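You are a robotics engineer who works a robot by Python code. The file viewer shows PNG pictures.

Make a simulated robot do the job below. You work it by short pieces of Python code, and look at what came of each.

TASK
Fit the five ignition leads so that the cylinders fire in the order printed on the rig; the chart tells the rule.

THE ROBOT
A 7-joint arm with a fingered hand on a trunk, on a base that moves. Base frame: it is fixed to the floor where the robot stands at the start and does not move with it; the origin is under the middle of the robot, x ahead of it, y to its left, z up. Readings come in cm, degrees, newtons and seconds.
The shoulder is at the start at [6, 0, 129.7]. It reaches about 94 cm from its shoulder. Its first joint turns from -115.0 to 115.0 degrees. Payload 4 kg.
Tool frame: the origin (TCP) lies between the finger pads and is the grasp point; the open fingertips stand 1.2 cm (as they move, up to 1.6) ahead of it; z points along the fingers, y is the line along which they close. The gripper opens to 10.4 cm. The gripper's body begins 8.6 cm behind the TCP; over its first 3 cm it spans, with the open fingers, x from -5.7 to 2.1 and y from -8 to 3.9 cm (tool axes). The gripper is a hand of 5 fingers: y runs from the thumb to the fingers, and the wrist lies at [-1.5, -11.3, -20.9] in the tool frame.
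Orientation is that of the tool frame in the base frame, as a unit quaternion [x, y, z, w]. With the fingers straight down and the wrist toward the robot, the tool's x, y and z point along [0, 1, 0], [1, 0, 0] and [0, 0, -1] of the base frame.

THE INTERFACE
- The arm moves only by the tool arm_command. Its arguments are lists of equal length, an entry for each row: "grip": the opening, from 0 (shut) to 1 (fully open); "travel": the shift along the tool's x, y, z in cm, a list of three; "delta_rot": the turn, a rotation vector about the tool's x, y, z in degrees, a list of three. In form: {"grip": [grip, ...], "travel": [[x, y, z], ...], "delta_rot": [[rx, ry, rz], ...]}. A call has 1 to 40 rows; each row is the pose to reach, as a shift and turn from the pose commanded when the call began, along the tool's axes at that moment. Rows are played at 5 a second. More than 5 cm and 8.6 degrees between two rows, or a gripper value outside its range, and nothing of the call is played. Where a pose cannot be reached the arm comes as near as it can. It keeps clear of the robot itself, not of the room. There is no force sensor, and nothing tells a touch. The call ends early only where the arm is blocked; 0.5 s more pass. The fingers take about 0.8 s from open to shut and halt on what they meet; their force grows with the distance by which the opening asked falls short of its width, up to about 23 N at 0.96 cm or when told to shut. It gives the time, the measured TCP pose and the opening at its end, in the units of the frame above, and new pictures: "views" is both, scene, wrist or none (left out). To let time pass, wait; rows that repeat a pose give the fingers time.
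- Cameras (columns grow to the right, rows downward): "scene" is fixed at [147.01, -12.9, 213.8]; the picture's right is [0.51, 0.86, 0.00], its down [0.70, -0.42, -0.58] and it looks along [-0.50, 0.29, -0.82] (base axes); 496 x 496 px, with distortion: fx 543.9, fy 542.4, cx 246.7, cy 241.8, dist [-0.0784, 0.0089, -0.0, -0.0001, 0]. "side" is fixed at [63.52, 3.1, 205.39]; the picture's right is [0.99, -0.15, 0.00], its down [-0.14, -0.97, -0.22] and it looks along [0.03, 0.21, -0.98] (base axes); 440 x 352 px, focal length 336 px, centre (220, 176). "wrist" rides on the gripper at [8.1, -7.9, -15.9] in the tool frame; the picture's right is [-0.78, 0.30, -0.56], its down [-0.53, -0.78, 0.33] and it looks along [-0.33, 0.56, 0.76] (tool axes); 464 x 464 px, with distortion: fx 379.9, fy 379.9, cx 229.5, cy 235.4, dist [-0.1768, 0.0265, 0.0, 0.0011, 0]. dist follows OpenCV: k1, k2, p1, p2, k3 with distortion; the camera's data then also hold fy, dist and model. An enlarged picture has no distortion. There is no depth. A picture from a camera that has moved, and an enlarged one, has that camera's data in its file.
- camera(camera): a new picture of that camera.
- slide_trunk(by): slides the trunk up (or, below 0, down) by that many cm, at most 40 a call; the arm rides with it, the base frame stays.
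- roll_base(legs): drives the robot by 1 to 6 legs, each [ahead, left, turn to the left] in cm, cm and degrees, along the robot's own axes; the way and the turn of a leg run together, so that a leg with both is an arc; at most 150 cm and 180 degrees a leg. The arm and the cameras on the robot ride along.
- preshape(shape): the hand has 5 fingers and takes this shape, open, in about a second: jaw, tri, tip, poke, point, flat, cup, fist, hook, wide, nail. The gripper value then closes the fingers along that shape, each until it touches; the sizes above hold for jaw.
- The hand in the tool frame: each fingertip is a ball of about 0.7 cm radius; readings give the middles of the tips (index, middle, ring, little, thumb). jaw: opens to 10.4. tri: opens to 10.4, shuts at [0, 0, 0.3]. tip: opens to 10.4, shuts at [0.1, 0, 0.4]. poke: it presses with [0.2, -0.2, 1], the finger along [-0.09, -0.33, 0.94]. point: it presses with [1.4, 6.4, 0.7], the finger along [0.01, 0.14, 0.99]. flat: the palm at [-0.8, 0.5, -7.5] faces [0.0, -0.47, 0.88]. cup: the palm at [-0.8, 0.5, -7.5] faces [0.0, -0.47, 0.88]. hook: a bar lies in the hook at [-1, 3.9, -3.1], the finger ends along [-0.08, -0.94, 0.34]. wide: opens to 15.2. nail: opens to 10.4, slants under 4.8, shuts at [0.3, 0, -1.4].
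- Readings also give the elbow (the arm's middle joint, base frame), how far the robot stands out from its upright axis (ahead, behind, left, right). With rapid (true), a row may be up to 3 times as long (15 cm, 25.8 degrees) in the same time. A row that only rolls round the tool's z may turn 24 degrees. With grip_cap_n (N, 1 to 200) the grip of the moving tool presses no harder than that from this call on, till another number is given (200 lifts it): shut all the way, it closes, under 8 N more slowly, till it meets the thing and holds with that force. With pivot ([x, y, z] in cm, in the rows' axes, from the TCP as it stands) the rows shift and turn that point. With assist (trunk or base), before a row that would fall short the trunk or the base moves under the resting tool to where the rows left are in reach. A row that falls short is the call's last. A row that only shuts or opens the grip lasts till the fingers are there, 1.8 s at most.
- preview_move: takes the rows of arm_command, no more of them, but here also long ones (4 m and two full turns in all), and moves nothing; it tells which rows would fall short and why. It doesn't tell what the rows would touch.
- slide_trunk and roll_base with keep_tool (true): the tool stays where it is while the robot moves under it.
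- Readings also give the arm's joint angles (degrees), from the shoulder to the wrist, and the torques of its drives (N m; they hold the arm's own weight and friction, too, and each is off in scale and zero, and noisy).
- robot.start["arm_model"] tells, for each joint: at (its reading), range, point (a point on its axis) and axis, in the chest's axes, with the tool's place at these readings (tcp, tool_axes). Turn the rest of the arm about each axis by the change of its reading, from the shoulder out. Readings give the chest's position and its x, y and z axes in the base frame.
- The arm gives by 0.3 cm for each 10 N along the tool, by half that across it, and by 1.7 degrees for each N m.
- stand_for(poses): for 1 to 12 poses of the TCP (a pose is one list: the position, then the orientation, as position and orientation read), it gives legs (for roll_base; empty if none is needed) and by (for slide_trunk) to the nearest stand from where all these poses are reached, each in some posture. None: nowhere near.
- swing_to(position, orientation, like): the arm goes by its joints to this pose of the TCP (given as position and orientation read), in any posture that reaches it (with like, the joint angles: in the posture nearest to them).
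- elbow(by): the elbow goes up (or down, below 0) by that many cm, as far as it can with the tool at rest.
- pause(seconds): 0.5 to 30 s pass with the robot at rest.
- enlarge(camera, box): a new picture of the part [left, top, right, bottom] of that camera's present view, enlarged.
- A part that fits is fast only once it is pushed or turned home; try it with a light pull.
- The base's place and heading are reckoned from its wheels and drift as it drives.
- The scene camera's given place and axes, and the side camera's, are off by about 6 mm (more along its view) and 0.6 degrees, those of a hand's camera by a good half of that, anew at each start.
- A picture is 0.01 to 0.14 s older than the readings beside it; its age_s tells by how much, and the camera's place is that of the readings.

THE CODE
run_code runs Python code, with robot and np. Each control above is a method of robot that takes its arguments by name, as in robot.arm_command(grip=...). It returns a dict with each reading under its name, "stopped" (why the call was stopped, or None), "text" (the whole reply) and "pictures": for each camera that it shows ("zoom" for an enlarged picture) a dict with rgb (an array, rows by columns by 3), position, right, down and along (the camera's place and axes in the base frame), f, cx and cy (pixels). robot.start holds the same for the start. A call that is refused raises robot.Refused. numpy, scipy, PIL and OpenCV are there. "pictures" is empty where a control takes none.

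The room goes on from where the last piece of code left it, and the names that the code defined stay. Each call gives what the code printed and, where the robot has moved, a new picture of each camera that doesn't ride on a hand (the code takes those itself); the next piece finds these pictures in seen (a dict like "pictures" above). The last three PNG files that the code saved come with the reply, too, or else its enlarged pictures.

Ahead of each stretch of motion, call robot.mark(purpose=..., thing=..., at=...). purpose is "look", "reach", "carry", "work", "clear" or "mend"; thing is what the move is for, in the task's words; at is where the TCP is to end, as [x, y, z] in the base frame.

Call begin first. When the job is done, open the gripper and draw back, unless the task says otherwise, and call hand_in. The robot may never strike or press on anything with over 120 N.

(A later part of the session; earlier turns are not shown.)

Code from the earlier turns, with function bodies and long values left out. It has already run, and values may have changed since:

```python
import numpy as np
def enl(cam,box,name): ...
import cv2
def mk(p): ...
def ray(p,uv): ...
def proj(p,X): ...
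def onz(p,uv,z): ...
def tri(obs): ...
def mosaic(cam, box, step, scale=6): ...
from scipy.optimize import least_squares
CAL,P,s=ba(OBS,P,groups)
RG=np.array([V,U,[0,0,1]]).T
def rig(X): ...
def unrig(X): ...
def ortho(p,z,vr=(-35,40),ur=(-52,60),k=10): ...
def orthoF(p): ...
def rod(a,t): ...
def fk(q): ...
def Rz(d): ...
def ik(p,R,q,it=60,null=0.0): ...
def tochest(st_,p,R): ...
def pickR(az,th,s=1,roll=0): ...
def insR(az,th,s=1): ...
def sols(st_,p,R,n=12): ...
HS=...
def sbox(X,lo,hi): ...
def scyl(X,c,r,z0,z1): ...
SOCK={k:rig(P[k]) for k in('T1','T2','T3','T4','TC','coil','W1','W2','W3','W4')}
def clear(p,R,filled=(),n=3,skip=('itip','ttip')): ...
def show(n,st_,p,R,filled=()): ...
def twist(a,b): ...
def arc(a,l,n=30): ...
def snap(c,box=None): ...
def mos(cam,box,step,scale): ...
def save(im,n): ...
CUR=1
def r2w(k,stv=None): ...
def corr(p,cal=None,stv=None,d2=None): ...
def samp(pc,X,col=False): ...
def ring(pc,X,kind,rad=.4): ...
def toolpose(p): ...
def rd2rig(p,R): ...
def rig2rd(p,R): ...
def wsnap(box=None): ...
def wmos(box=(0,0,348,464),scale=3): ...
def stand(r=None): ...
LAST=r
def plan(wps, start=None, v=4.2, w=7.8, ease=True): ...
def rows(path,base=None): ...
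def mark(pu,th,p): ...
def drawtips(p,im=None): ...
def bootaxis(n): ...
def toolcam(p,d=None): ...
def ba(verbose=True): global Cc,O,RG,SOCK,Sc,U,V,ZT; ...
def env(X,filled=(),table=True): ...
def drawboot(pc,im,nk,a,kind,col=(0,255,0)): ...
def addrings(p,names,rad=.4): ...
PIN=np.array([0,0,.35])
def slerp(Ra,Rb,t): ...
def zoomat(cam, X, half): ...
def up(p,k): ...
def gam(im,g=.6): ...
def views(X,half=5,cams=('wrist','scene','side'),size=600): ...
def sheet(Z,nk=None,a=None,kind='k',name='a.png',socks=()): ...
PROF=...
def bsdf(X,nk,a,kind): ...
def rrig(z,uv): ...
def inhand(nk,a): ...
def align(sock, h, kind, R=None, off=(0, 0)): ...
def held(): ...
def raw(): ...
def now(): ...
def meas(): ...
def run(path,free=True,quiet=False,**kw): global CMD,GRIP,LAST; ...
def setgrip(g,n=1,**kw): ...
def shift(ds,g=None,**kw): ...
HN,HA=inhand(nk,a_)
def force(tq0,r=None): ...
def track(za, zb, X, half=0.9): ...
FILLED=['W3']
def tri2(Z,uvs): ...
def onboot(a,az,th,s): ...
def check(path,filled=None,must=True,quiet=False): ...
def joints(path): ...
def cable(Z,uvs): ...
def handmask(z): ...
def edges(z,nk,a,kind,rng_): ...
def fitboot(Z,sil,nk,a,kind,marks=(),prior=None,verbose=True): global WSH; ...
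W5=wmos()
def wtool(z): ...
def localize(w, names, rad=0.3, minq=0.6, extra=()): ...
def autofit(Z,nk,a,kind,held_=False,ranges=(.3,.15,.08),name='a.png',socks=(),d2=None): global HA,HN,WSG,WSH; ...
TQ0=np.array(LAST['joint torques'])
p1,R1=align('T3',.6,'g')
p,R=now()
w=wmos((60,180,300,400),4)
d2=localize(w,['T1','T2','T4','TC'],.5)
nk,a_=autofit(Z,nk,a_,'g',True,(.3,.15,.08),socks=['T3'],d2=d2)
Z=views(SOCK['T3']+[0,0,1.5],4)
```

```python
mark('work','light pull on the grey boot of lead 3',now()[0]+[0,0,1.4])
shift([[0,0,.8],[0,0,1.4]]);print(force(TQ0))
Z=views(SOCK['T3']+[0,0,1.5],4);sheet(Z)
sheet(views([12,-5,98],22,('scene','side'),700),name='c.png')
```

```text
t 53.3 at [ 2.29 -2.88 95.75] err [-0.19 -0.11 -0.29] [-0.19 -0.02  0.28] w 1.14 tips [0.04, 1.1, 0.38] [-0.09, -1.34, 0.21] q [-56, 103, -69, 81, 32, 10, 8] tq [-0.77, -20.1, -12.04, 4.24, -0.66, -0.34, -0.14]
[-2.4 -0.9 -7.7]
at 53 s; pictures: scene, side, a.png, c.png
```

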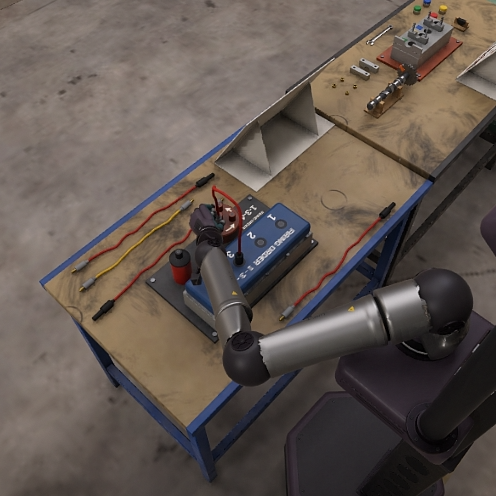

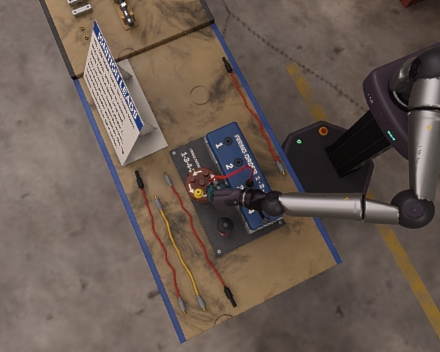

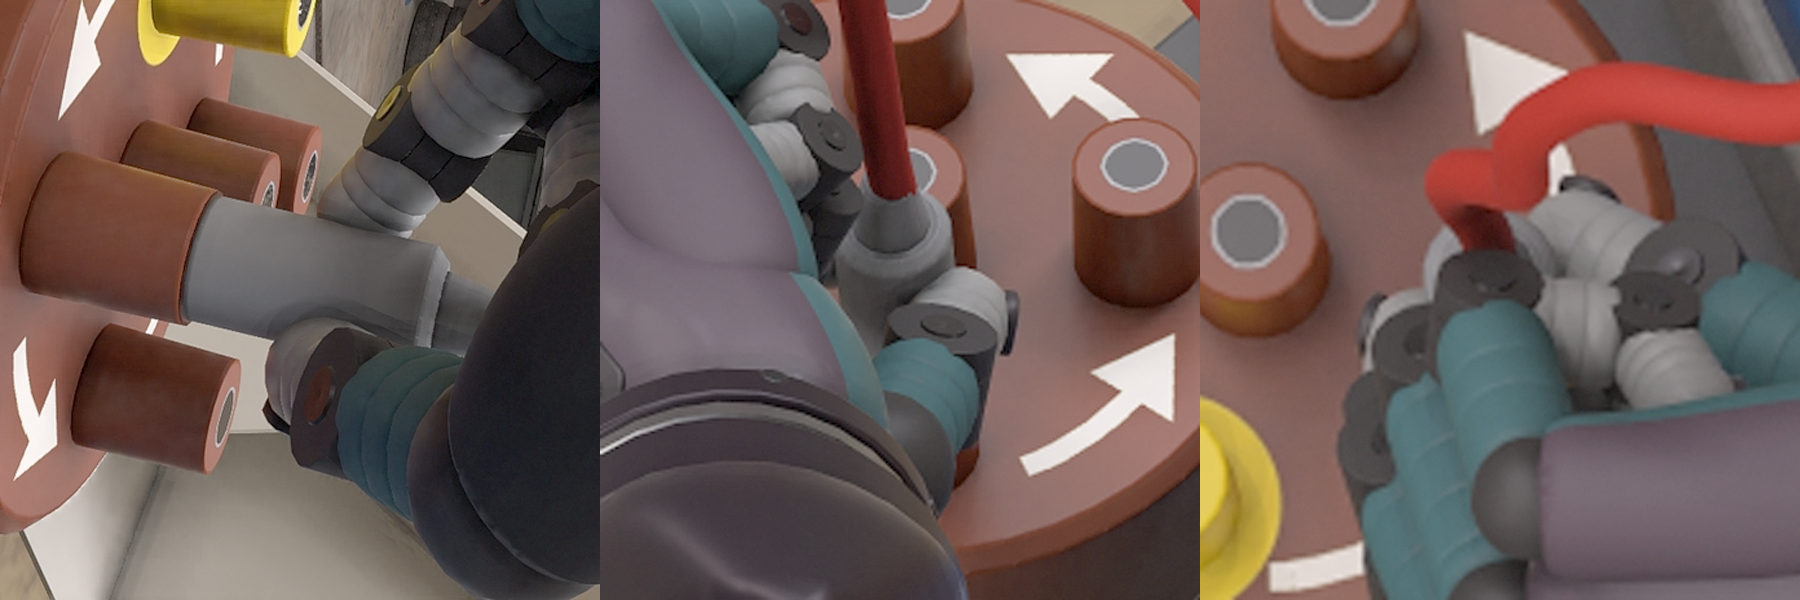

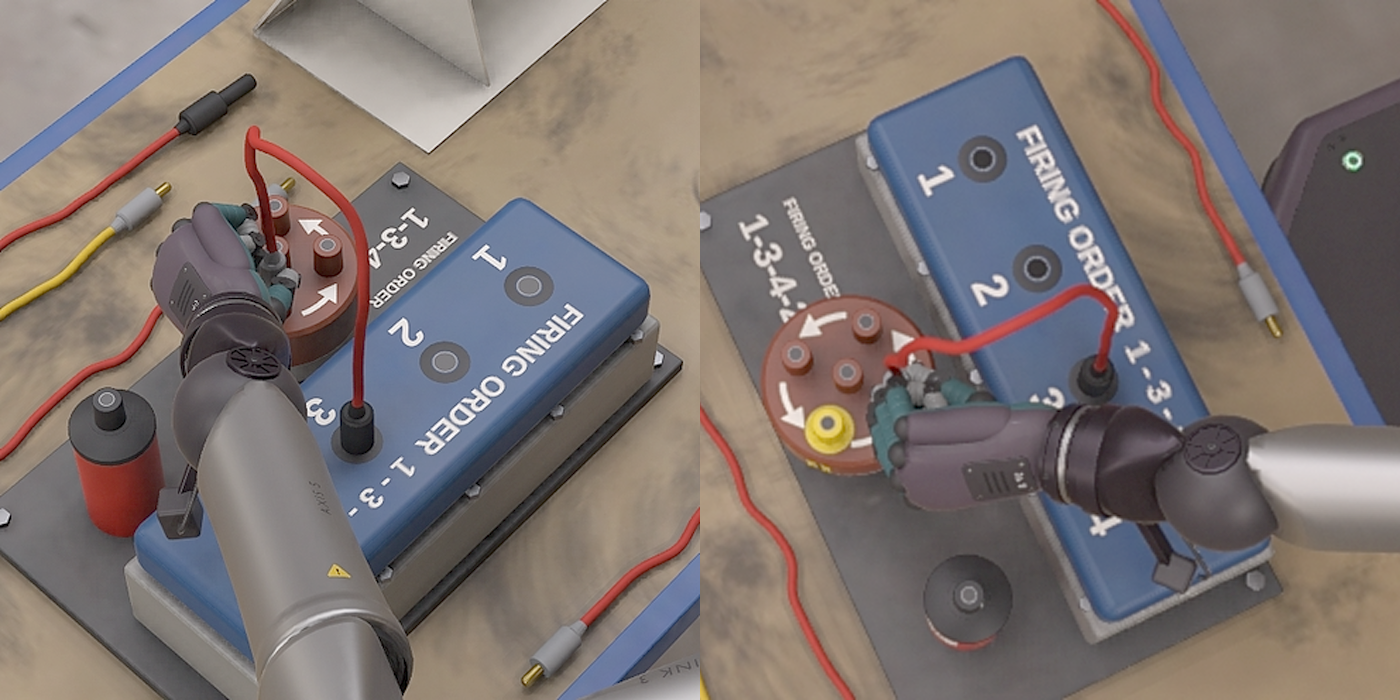

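```python
FILLED=['W3','T3']
def redmask(im):
    h=cv2.cvtColor(im,cv2.COLOR_RGB2HSV).astype(int)
    red=((h[...,0]<=5)|(h[...,0]>=175))&(h[...,1]>175)&(h[...,2]>60)
    yel=(h[...,0]>=19)&(h[...,0]<=27)&(h[...,1]>190)&(h[...,2]>110)
    return red,yel
def carve(zmin=97.5,box=((-30,36),(-40,45)),zmax=121):
    global MS,MC
    MS=mos('side',[125,55,330,315],(103,87),3);MC=mos('scene',[60,130,400,400],(114,135),3)
    g=np.stack(np.meshgrid(np.arange(*box[0],.5),np.arange(*box[1],.5),np.arange(zmin,zmax,.5),indexing='ij'),-1).reshape(-1,3);X=unrig(g);ok=np.ones((2,len(g)),bool)
    for m in(MS,MC):
        K,R,c,_=mk(corr(m));Y=(X-c)@R.T;uv=(Y[:,:2]/Y[:,2:]*K[0,0]+K[:2,2]).round().astype(int);H,Wd=m['rgb'].shape[:2]
        ins=(uv[:,0]>=0)&(uv[:,0]<Wd)&(uv[:,1]>=0)&(uv[:,1]<H);uv[~ins]=0
        for i,k in enumerate(redmask(m['rgb'])):ok[i]&=ins&k[uv[:,1],uv[:,0]]
    return g[ok.any(0)]
def plotc(G,name='b.png'):
    im=np.full((560,1500,3),255,np.uint8);k=8
    fs=[lambda x:(int(240+x[0]*k),int(280-x[1]*k)),lambda x:(int(740+x[0]*k),int(540-(x[2]-78)*k)),lambda x:(int(1270+x[1]*k),int(540-(x[2]-78)*k))]
    for f in fs:
        for n,s in SOCK.items():cv2.circle(im,f(s),4,(0,0,255),1);cv2.putText(im,n,f(s),0,.35,(0,0,255),1)
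        for x in G:cv2.circle(im,f(x),2,tuple(int(c) for c in cv2.applyColorMap(np.uint8([[np.clip((x[2]-80)*6.5,0,255)]]),cv2.COLORMAP_JET)[0,0][::-1]),-1)
    for z in(90,100,110,120):cv2.line(im,(520,540-(z-78)*k),(1500,540-(z-78)*k),(200,200,200),1);cv2.putText(im,str(z),(520,540-(z-78)*k),0,.4,(0,0,0),1)
    save(im,name)
CAB=carve();print(len(CAB));plotc(CAB)
from scipy.spatial import cKDTree
def cabclear(path,G=None):
    G=CAB if G is None else G;t=cKDTree(G);names=list(HS);A=np.array([HS[k] for k in names]);out=[]
    for i,(p,R,g) in enumerate(path):
        d=t.query(p+A[:,:3]@R.T)[0]-A[:,3];j=d.argmin();out.append(f'{d[j]:.1f}{names[j]}')
    print('cable:',' '.join(out))
p,R=now();p0=p+[0,0,-.35]
nk,a_,az=bootaxis('Dg');nk[2]=ZT+.9;Rg=pickR(az,35,1);pg=nk+2.35*a_-Rg@PIN;pre=pg+[0,0,5]-Rg[:,2]*1.5;print(pg,az)
path=plan([(p0-3.5*R[:,2],R,.33,2),([11,-15,100.5],slerp(R,Rg,.2),.33),([24,-15,97],slerp(R,Rg,.65),.33),(pre+[-.5,-1.5,2],slerp(R,Rg,.97),.33),(pre,Rg,.33,2)],start=(p0,R));check(path,must=False);cabclear(path)
```

```text
448
[30.31664059 -4.52605558 81.28070807] -90.20093061187433
18 rows; clearance [(1.2, 'T3', 'rD', 0), (2.9, 'T3', 'rD', 1)] | every row is in reach
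cable: 1.6lD 2.4lD 4.2lM 6.1lP 5.7lD 4.9lD 4.0lP 3.3lP 4.2lP 5.3lP 6.7lP 7.9lM 8.7rM 9.4iPIP 10.9iPIP 12.7iPIP 13.4iP 13.7iP
at 53 s; pictures: scene, side, b.png
```

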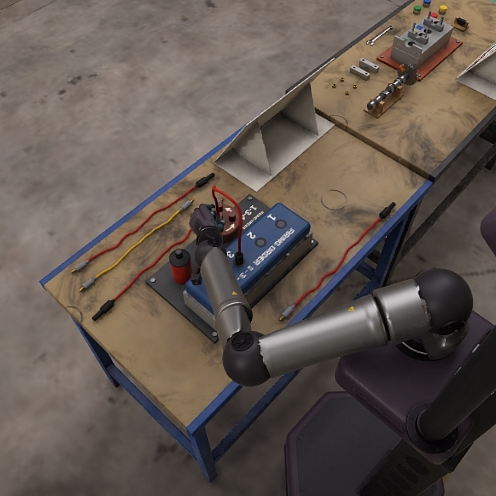

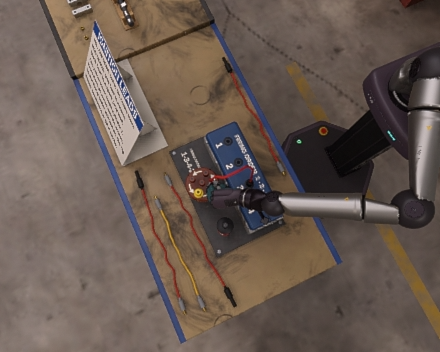

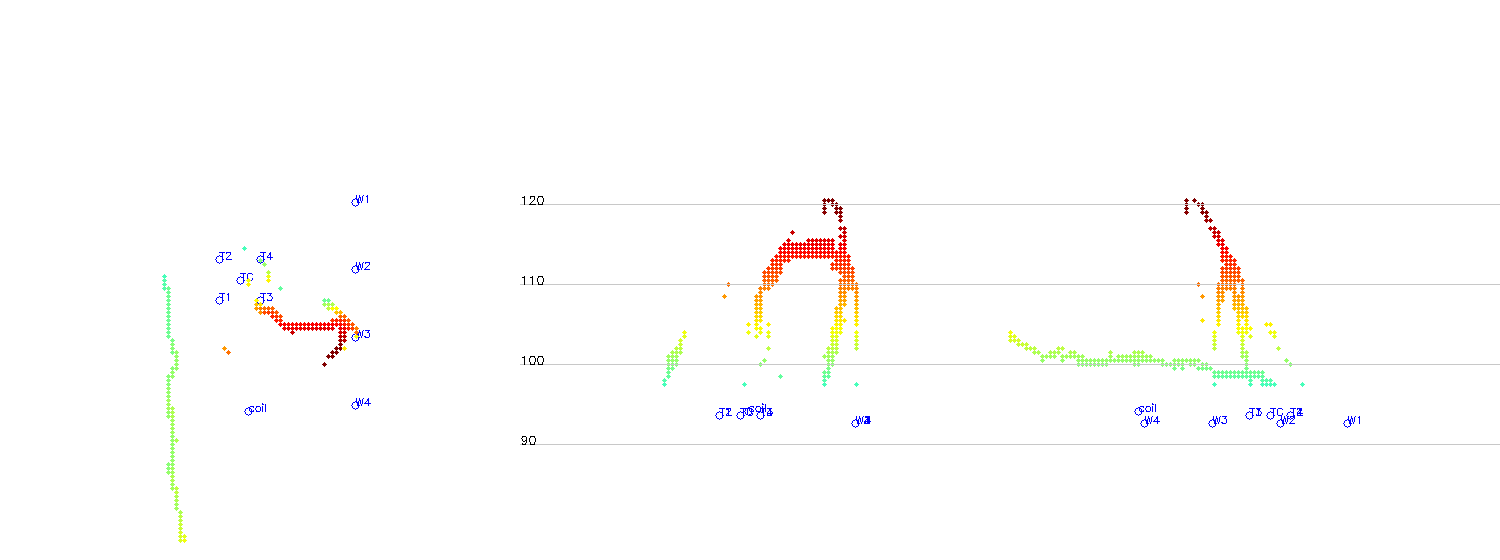

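```python
mark('clear','grey boot of lead 3',p0-3.5*R[:,2])
run([(p0,R,0),(p0,R,.33)],free=False)
mark('reach','grey boot of the outer far red lead',pg)
check(path);run(path)
Z=views(nk+3*a_,4.5);nk,a_=autofit(Z,nk,a_,'g')
```

```text
t 55.0 at [ 2.4  -2.89 95.76] err [-0.08 -0.12  0.07] [-0.08  0.05  0.18] w 3.58 tips [0.0, 2.38, 0.4] [-0.1, -2.65, 0.25] q [-56, 103, -69, 81, 32, 10, 8] tq [-1.67, -18.31, -8.42, 2.22, -0.19, -0.33, 0.09]
18 rows; clearance [(1.2, 'T3', 'rD', 0), (2.9, 'T3', 'rD', 1)] | every row is in reach
t 59.1 at [30.24 -3.71 87.46] err [-0.08 -0.04 -0.05] [-0.03 -0.09  0.18] w 3.47 tips [0.0, 2.38, 0.4] [0.0, -2.46, 0.28] q [24, 77, -10, 115, -61, -63, 42] tq [-0.88, -15.91, -0.52, 1.67, -0.14, -0.92, 0.02]
{'wrist': (41, 0.05), 'scene': (48, 0.08), 'side': (54, 0.19)} neck [30.29 -2.44 80.84] tip [30.28 -8.44 80.82] axis [-0.002 -1.    -0.002] wshift [-0.02  0.04  0.01]
at 59 s; pictures: scene, side, a.png
```

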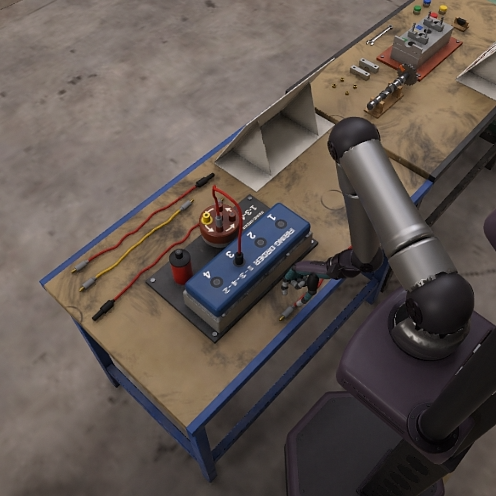

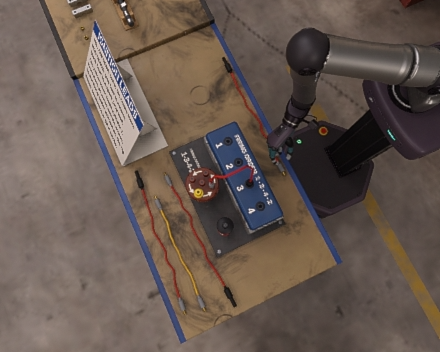

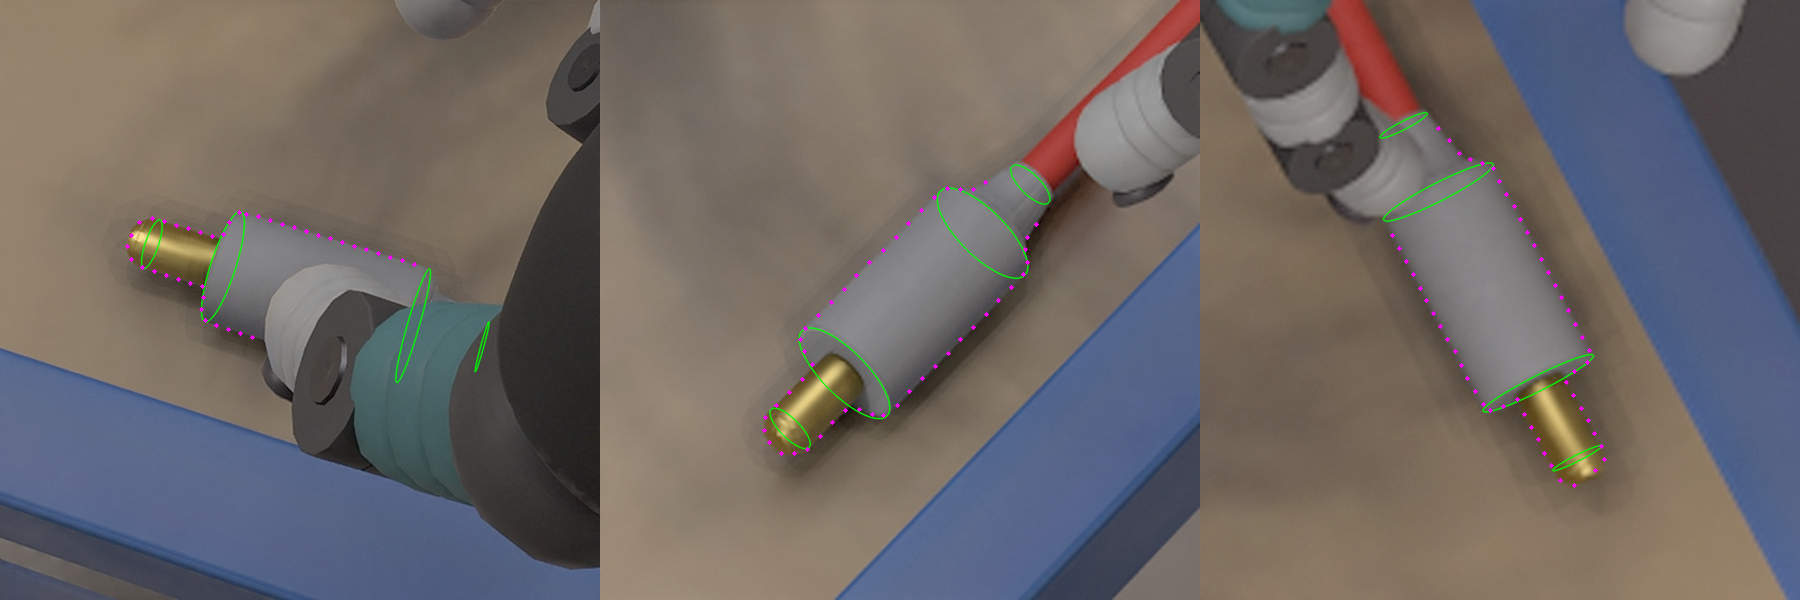

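```python
def grasp(nk,a,Rg,kind,up_=.08,s=2.35,g=None,via=None):
    g=g or (.26 if kind=='g' else .3);pg=nk+s*a-Rg@PIN+[0,0,up_];via=np.array([0,0,1.6]) if via is None else via
    path=plan([(pg+via,Rg,g,2),(pg,Rg,g,.9)]);check(path);run(path+[(pg,Rg,0)],free=False)
    Z=views(nk+3*a,4.5);return autofit(Z,nk,a,kind,True)
az=np.degrees(np.arctan2(a_[1],a_[0]));Rg=pickR(az,35,1)
nk,a_=grasp(nk,a_,Rg,'g')
```

```text
7 rows; clearance [(1.3, 'table', 'lP', 6), (1.5, 'table', 'lP', 5)] | every row is in reach
t 62.5 at [30.23 -4.55 81.19] err [-0.05  0.04 -0.01] [ 0.03 -0.06  0.08] w 1.27 tips [0.12, 1.32, 0.39] [0.15, -1.37, 0.26] q [24, 88, -8, 107, -58, -63, 39] tq [-0.98, -15.63, -0.71, 2.52, -0.32, -0.45, -0.04]
{'wrist': (43, 0.08), 'scene': (42, 0.1), 'side': (41, 0.16)} neck [30.09 -2.43 80.8 ] tip [30.51 -8.42 80.8 ] axis [ 0.069 -0.998 -0.001] wshift [ 0.   -0.04  0.01]
pinch s 2.41 off [-0.15  0.02  0.22] axis in tool [ 0.817 -0.069  0.573] tipline -0.05
at 63 s; pictures: scene, side, a.png
```

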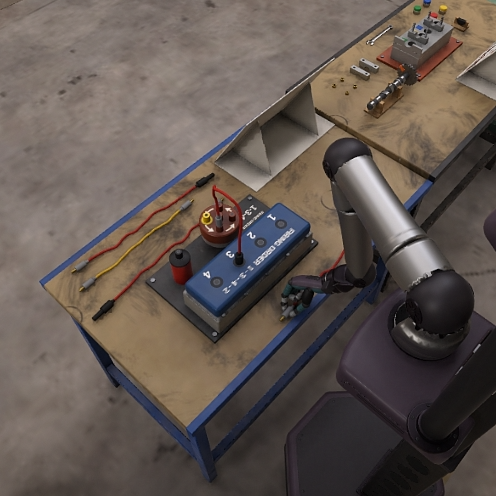

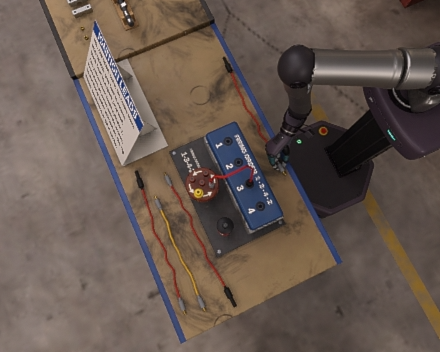

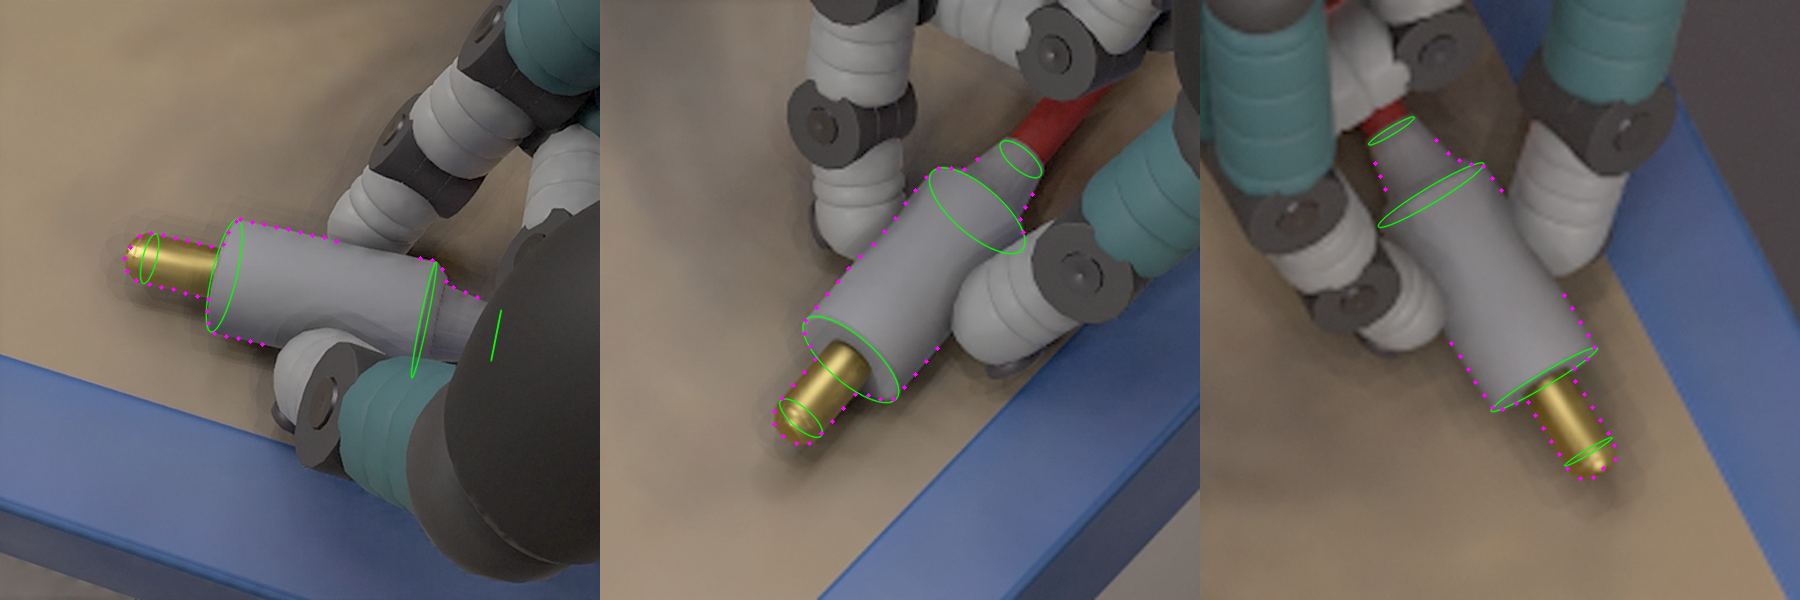

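```python
Z=views(nk+3*a_,4.5)
print(rd2rig(*toolpose(Z['wrist']))[0],wtool(Z['wrist'])[0],rd2rig(np.array(LAST['position']),np.eye(3))[0],now()[0])
print(tri2(Z,{'scene':(403,315),'side':(362,228)}),tri2(Z,{'scene':(262,213),'side':(196,303)}))
p,R=now();print([(p+R@np.array(LAST['fingertips'][i])).round(2) for i in(0,4)])
save(drawtips(Z['wrist']),'b.png')
p1,R1=align('T4',2.0,'g',insR(192,35,1))
path=plan([(p+[-.2,0,3.5],R,0,2.5),([27,-1,92],slerp(R,R1,.15),0),([20,3,99.5],slerp(R,R1,.55),0),([8,4,101.3],slerp(R,R1,.92),0),(p1+[.4,.1,.9],R1,0),(p1,R1,0,1.5)]);check(path,must=False);cabclear(path);print(joints(path)[::3].round())
```

```text
[30.24688922 -4.49171311 81.24603622] [30.24688922 -4.49171311 81.24603622] [30.21484001 -4.60083461 81.13570721] [30.28296129 -4.58454387 81.19756726]
(array([31.6637671 , -4.81754131, 81.05239385]), [0.06, 0.06]) (array([28.93300222, -4.81093417, 80.87311209]), [0.01, 0.01])
[array([28.96, -4.9 , 80.95]), array([31.65, -4.86, 81.07])]
21 rows; clearance [(2.3, 'T3', 'iDIP', 20), (2.4, 'T3', 'iDIP', 19)] | every row is in reach
cable: 15.3iM 14.2iP 12.5iPIP 11.0iPIP 10.3iPIP 10.0iDIP 9.8iDIP 9.6iPIP 9.3iPIP 8.8iDIP 8.1iDIP 7.3iDIP 6.4iDIP 5.5itip 4.7iDIP 3.9iDIP 3.6iDIP 3.3itip 0.7itip 0.6rP 0.5rP
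[[ 24.  86.  -8. 109. -58. -63.  39.   0.]
 [ 22.  72. -12. 115. -65. -66.  34.   0.]
 [ 21.  65. -16. 114. -71. -70.  22.   0.]
 [ 20.  62. -19. 111. -76. -75.   8.   0.]
 [ 19.  62. -20. 105. -79. -78.  -6.   0.]
 [ 17.  65. -20.  94. -82. -79. -18.   0.]
 [ 15.  72. -19.  76. -84. -78. -26.   0.]]
at 63 s; pictures: scene, side, b.png
```

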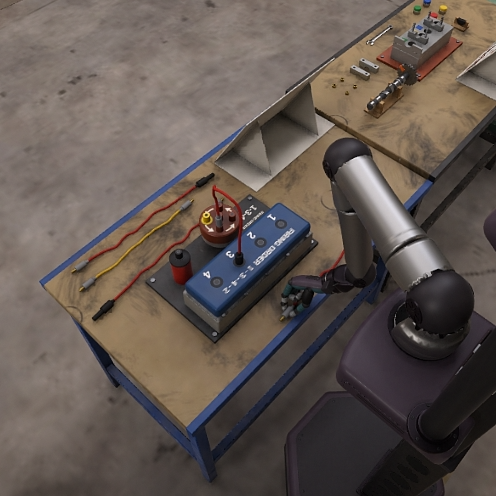

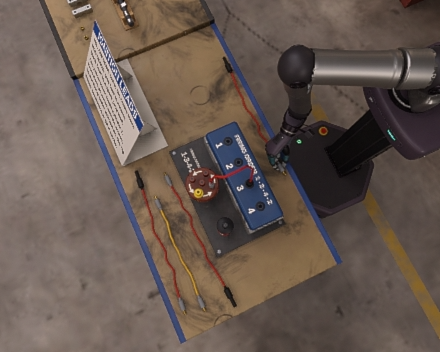

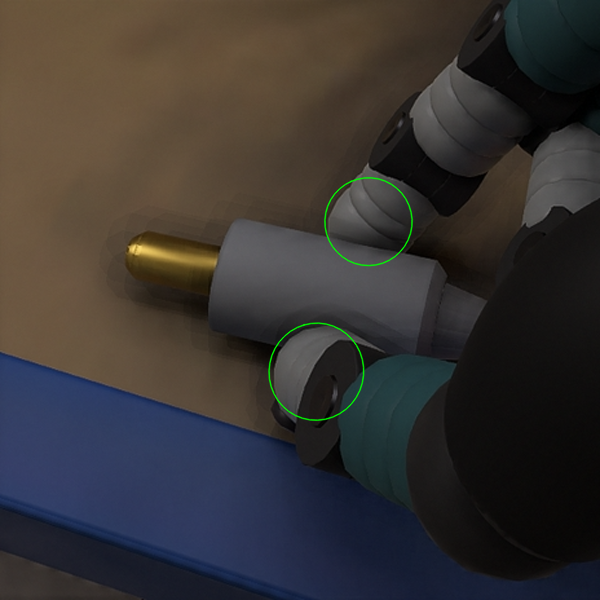

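```python
PIN=np.array([.05,0,.32])
mark('carry','grey boot of lead 4 to the third tower from the yellow one',align('T4',-1.65,'g',R1)[0])
check(path);run(path)
def lookheld(sock,kind,names,rg=(.45,.2,.08),box=(0,60,320,464)):
    global nk,a_,Z,Wl
    Wl=wmos(box,3);d2=localize(Wl,names,.6)
    nk,a_=held();Z=views(nk+4.3*a_,4.6);nk,a_=autofit(Z,nk,a_,kind,True,rg,socks=[sock],d2=d2)
lookheld('T4','g',['T1','T2','T4','TC','W2'])
sheet(views([12,14,95],26,('scene','side'),700),name='c.png')
```

```text
21 rows; clearance [(2.3, 'T3', 'iDIP', 20), (2.4, 'T3', 'iDIP', 19)] | every row is in reach
t 68.4 at [ 2.88  2.68 99.4 ] err [-0.04  0.02  0.05] [-0.09  0.14 -0.19] w 0.0 tips [0.22, 0.31, 0.33] [-0.33, -0.36, 0.2] q [14, 73, -19, 74, -84, -78, -26] tq [-1.08, -22.39, -1.16, -3.39, 0.67, -0.97, 0.13]
T1 [1.3 2.8] 0.87; T2 [2.  3.2] 0.79; T4 [  3.7 -34.4] 0.19; TC [1.9 3.7] 0.78; 
d2 [-0.03 -0.07 -0.01 -0.02  0.01 -0.01] res [ 0.3  0.2 -0.2  0.1 -0.1 -0.4] sd [0.038 0.039 0.069] tool - cmd [-0.04  0.   -0.06]
{'wrist': (14, 0.14), 'scene': (6, 0.13), 'side': (6, 0.16)} neck [  2.82   2.5  101.55] tip [ 2.33  2.37 95.57] axis [-0.081 -0.022 -0.996] wshift [ 0.   -0.01 -0.01]
tip - T4 [-0.21 -0.17  2.05]
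pinch s 2.35 off [-0.01  0.17  0.04] axis in tool [ 0.767 -0.066  0.638] tipline 0.525
at 68 s; pictures: scene, side, a.png, c.png
```

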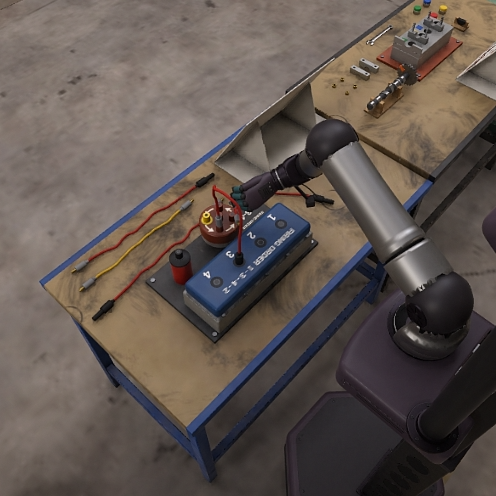

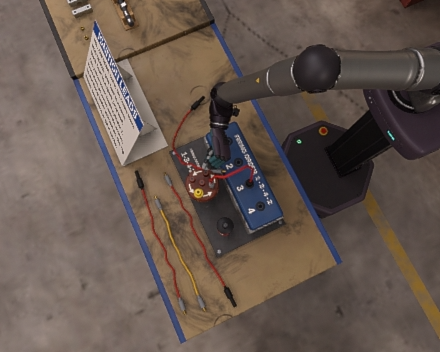

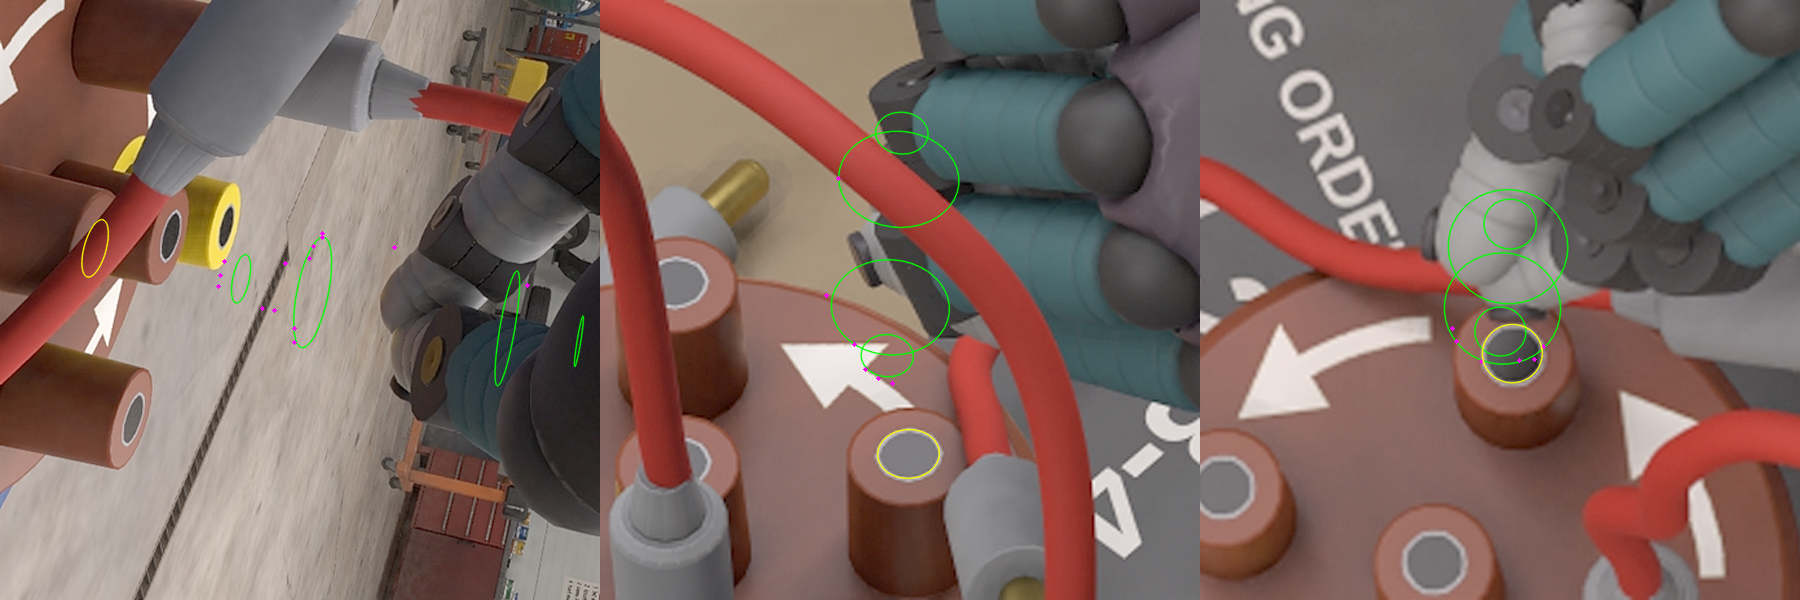

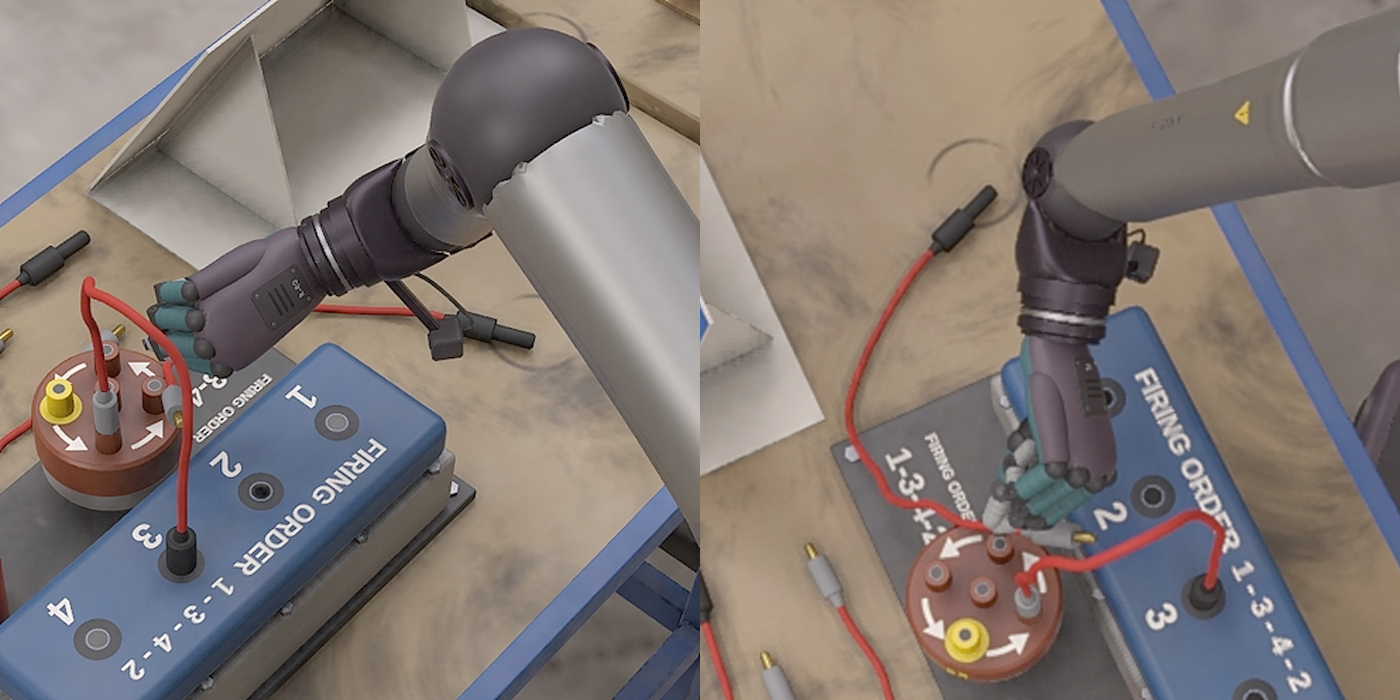

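```python
save(Wl,'b.png')
Z=views([5,2,95],7,size=600);sheet(Z)
sheet(views([2,14,86],16,('scene','side'),800),name='c.png')
```

```text
at 68 s; pictures: b.png, a.png, c.png
```

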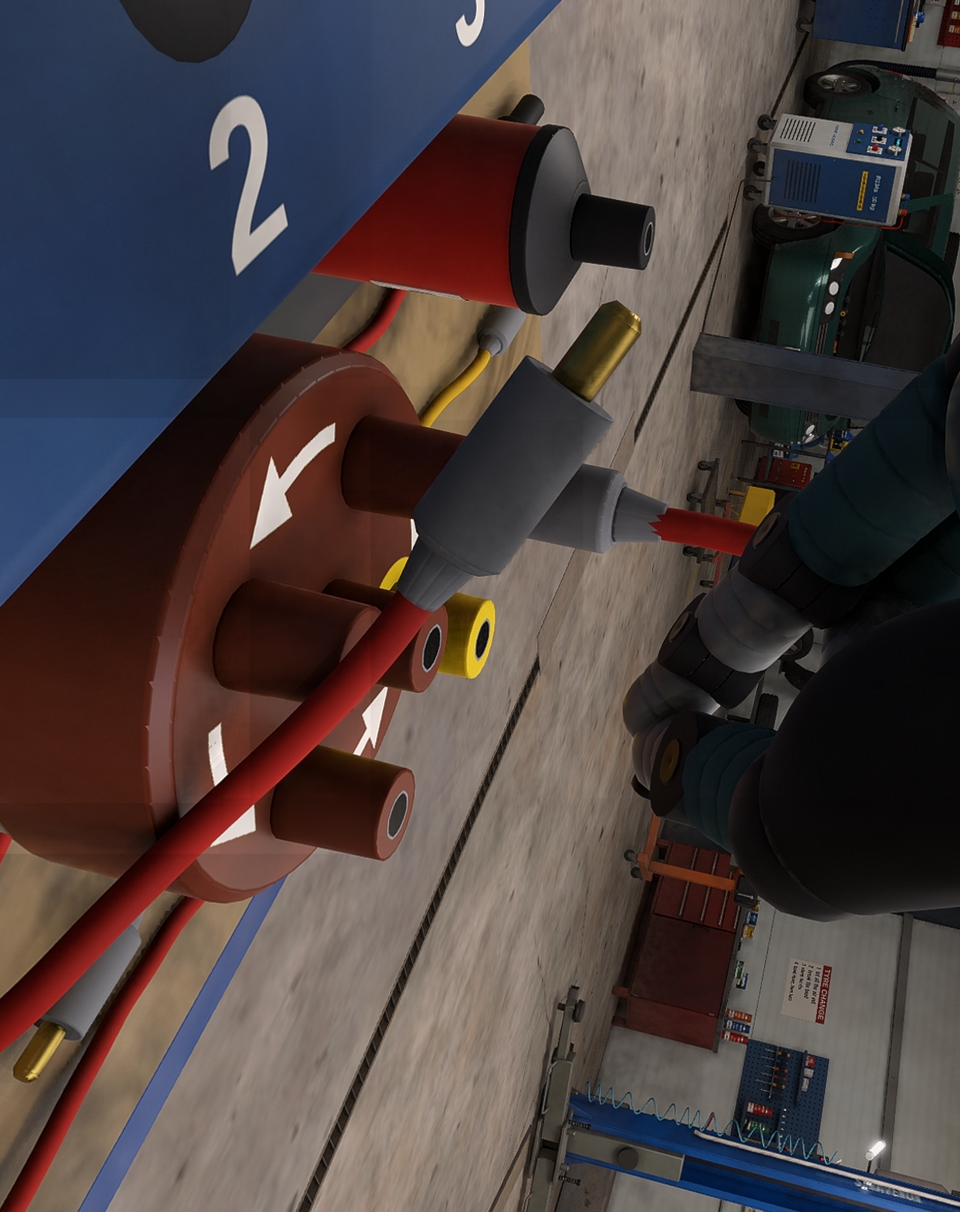

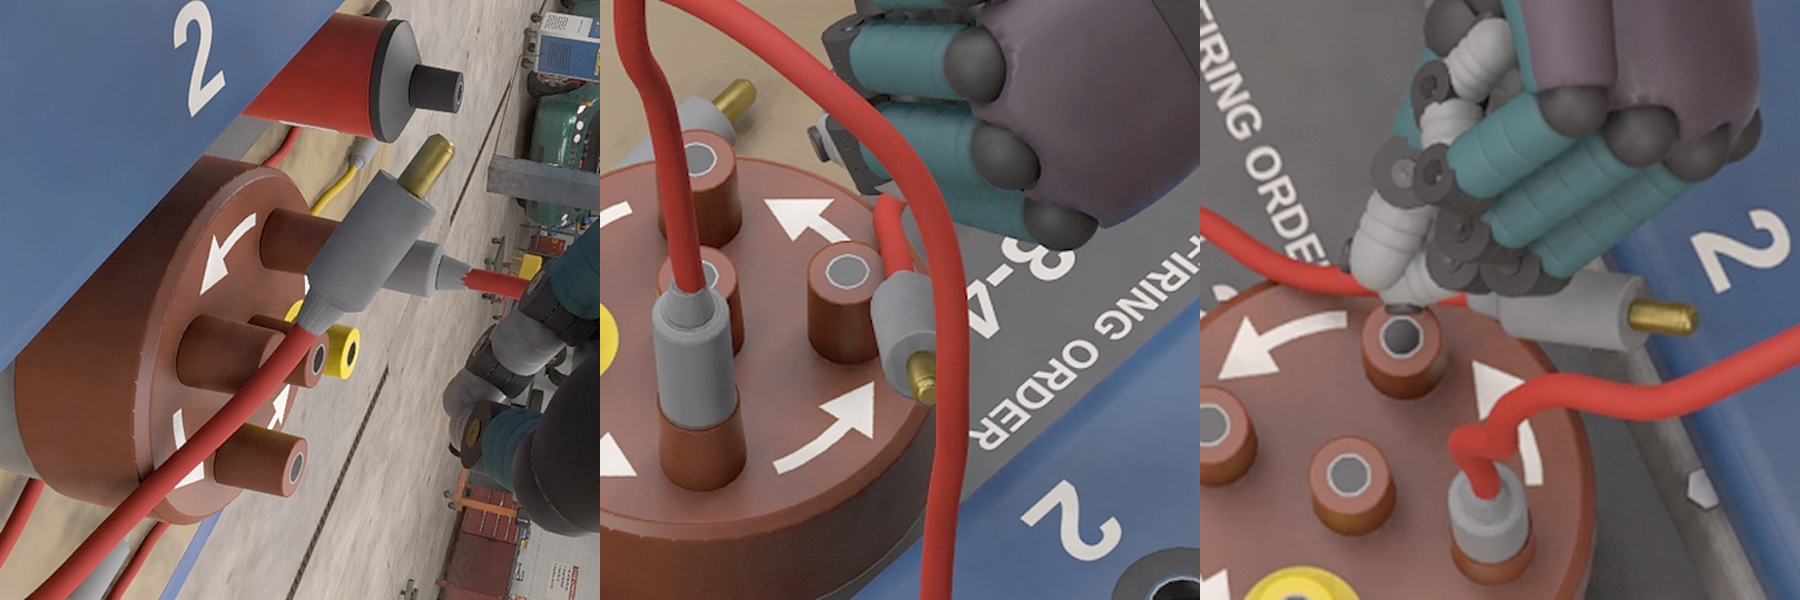

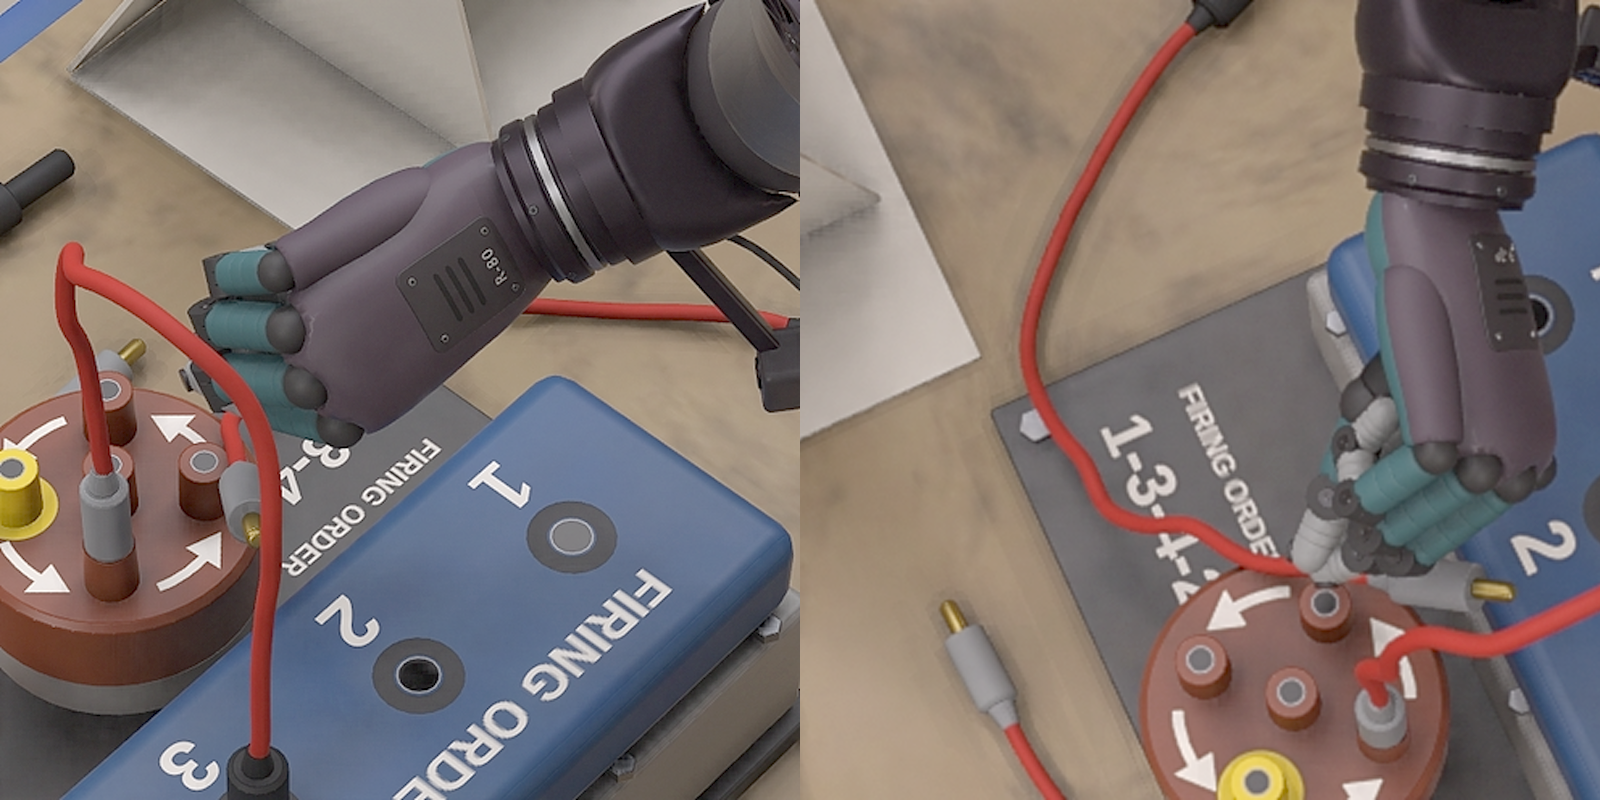

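```python
Z=views([5,2,95],7,size=600)
n0,e=tri2(Z,{'wrist':(307,328),'side':(268,300)});t0,e2=tri2(Z,{'wrist':(447,140),'side':(498,322),'scene':(328,393)});a0=(t0-n0)/np.linalg.norm(t0-n0);print(n0,e,t0,e2,np.linalg.norm(t0-n0))
Z=views(n0+3*a0,4.5);nk,a_=autofit(Z,t0-6*a0,a0,'g',d2=Wl['d2'])
def aboutboot(a,phi,th,s):
    n=np.array([0,0,-1.])+a*a[2];n/=np.linalg.norm(n);n=rod(a,np.radians(phi))@n;t=np.radians(th)
    z=a*np.sin(t)+n*np.cos(t);x=s*(a*np.cos(t)-n*np.sin(t));return np.array([x,np.cross(z,x),z]).T
CAB=CAB[(CAB[:,0]>1)&(CAB[:,1]<-2)&(CAB[:,2]<116)&~((CAB[:,2]<108)&(CAB[:,0]>9)&(CAB[:,0]<13))]
def cabc(p,R):
    A=np.array(list(HS.values()));return (cKDTree(CAB).query(p+A[:,:3]@R.T)[0]-A[:,3]).min().round(1)
F=stand()
for s_,th in((1,30),(-1,40)):
    for phi in(-90,-60,-30,0,30,60):
        R=aboutboot(a_,phi,th,s_);p=nk+2.5*a_-R@PIN;print('cab',cabc(p,R),'wrist',(p+R@[-1.5,-11.3,-20.9]).round(),end=' ');show(f's{s_} phi{phi}',F,p,R,FILLED)
```

```text
[ 4.24972598  2.41284019 94.7005941 ] [0.04, 0.04] [ 8.5739514  -0.93074836 97.50706597] [0.11, 0.1, 0.03] 6.1444929967704605
{'wrist': (59, 0.08), 'scene': (17, 0.2), 'side': (37, 0.1)} neck [ 4.54  2.42 94.74] tip [ 8.65 -0.98 97.48] axis [ 0.685 -0.568  0.456] wshift [ 0.07  0.   -0.01]
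cab 7.3 wrist [13. 18. 80.] s1 phi-90 [(-5.7, 'plate', 'wr'), (-5.3, 'cover', 'f1'), (-5.1, 'head', 'f1')] []
cab 6.6 wrist [12. 24. 90.] s1 phi-60 [(-2.9, 'cover', 'f1'), (0.8, 'head', 'f2'), (1.7, 'T4', 'rD')] []
cab 5.2 wrist [ 7. 25. 99.] s1 phi-30 [(1.6, 'T4', 'lD'), (2.2, 'T3', 'iDIP'), (2.2, 'cover', 'tIP')] []
cab 4.5 wrist [ -1.  22. 106.] s1 phi0 [(0.6, 'T3', 'iDIP'), (1.1, 'T2', 'lP'), (1.4, 'T4', 'lD')] []
cab 4.7 wrist [ -9.  15. 109.] s1 phi30 [(-0.5, 'T3', 'iPIP'), (-0.0, 'TC', 'rP'), (0.3, 'T2', 'lP')] []
cab 4.6 wrist [-15.   6. 107.] s1 phi60 [(-1.8, 'T3', 'iPIP'), (-1.1, 'T2', 'lM'), (-0.3, 'TC', 'rP')] []
cab 7.3 wrist [  5.  25. 100.] s-1 phi-90 [(-1.4, 'cover', 'rM'), (1.0, 'dist', 'iDIP'), (2.2, 'chart', 'cam')] []
cab 6.7 wrist [ -3.  21. 107.] s-1 phi-60 [(0.2, 'cover', 'iPIP'), (2.2, 'dist', 'iDIP'), (2.4, 'chart', 'wr')] []
cab 5.9 wrist [-10.  13. 109.] s-1 phi-30 [(1.7, 'cover', 'iDIP'), (2.0, 'T3', 'tIP'), (3.0, 'chart', 'wr')] []
cab 5.0 wrist [-16.   4. 106.] s-1 phi0 [(0.6, 'T3', 'tIP'), (2.4, 'T4', 'tIP'), (2.4, 'TC', 'tIP')] []
cab 2.8 wrist [-17.  -3.  98.] s-1 phi30 [(-0.2, 'T3', 'tIP'), (0.6, 'TC', 'tP'), (1.3, 'T1', 'tM')] []
cab 2.1 wrist [-15.  -8.  89.] s-1 phi60 [(-1.7, 'T1', 'tB'), (-0.9, 'dist', 'tB'), (-0.7, 'TC', 'tM')] []
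at 68 s; pictures: a.png
```

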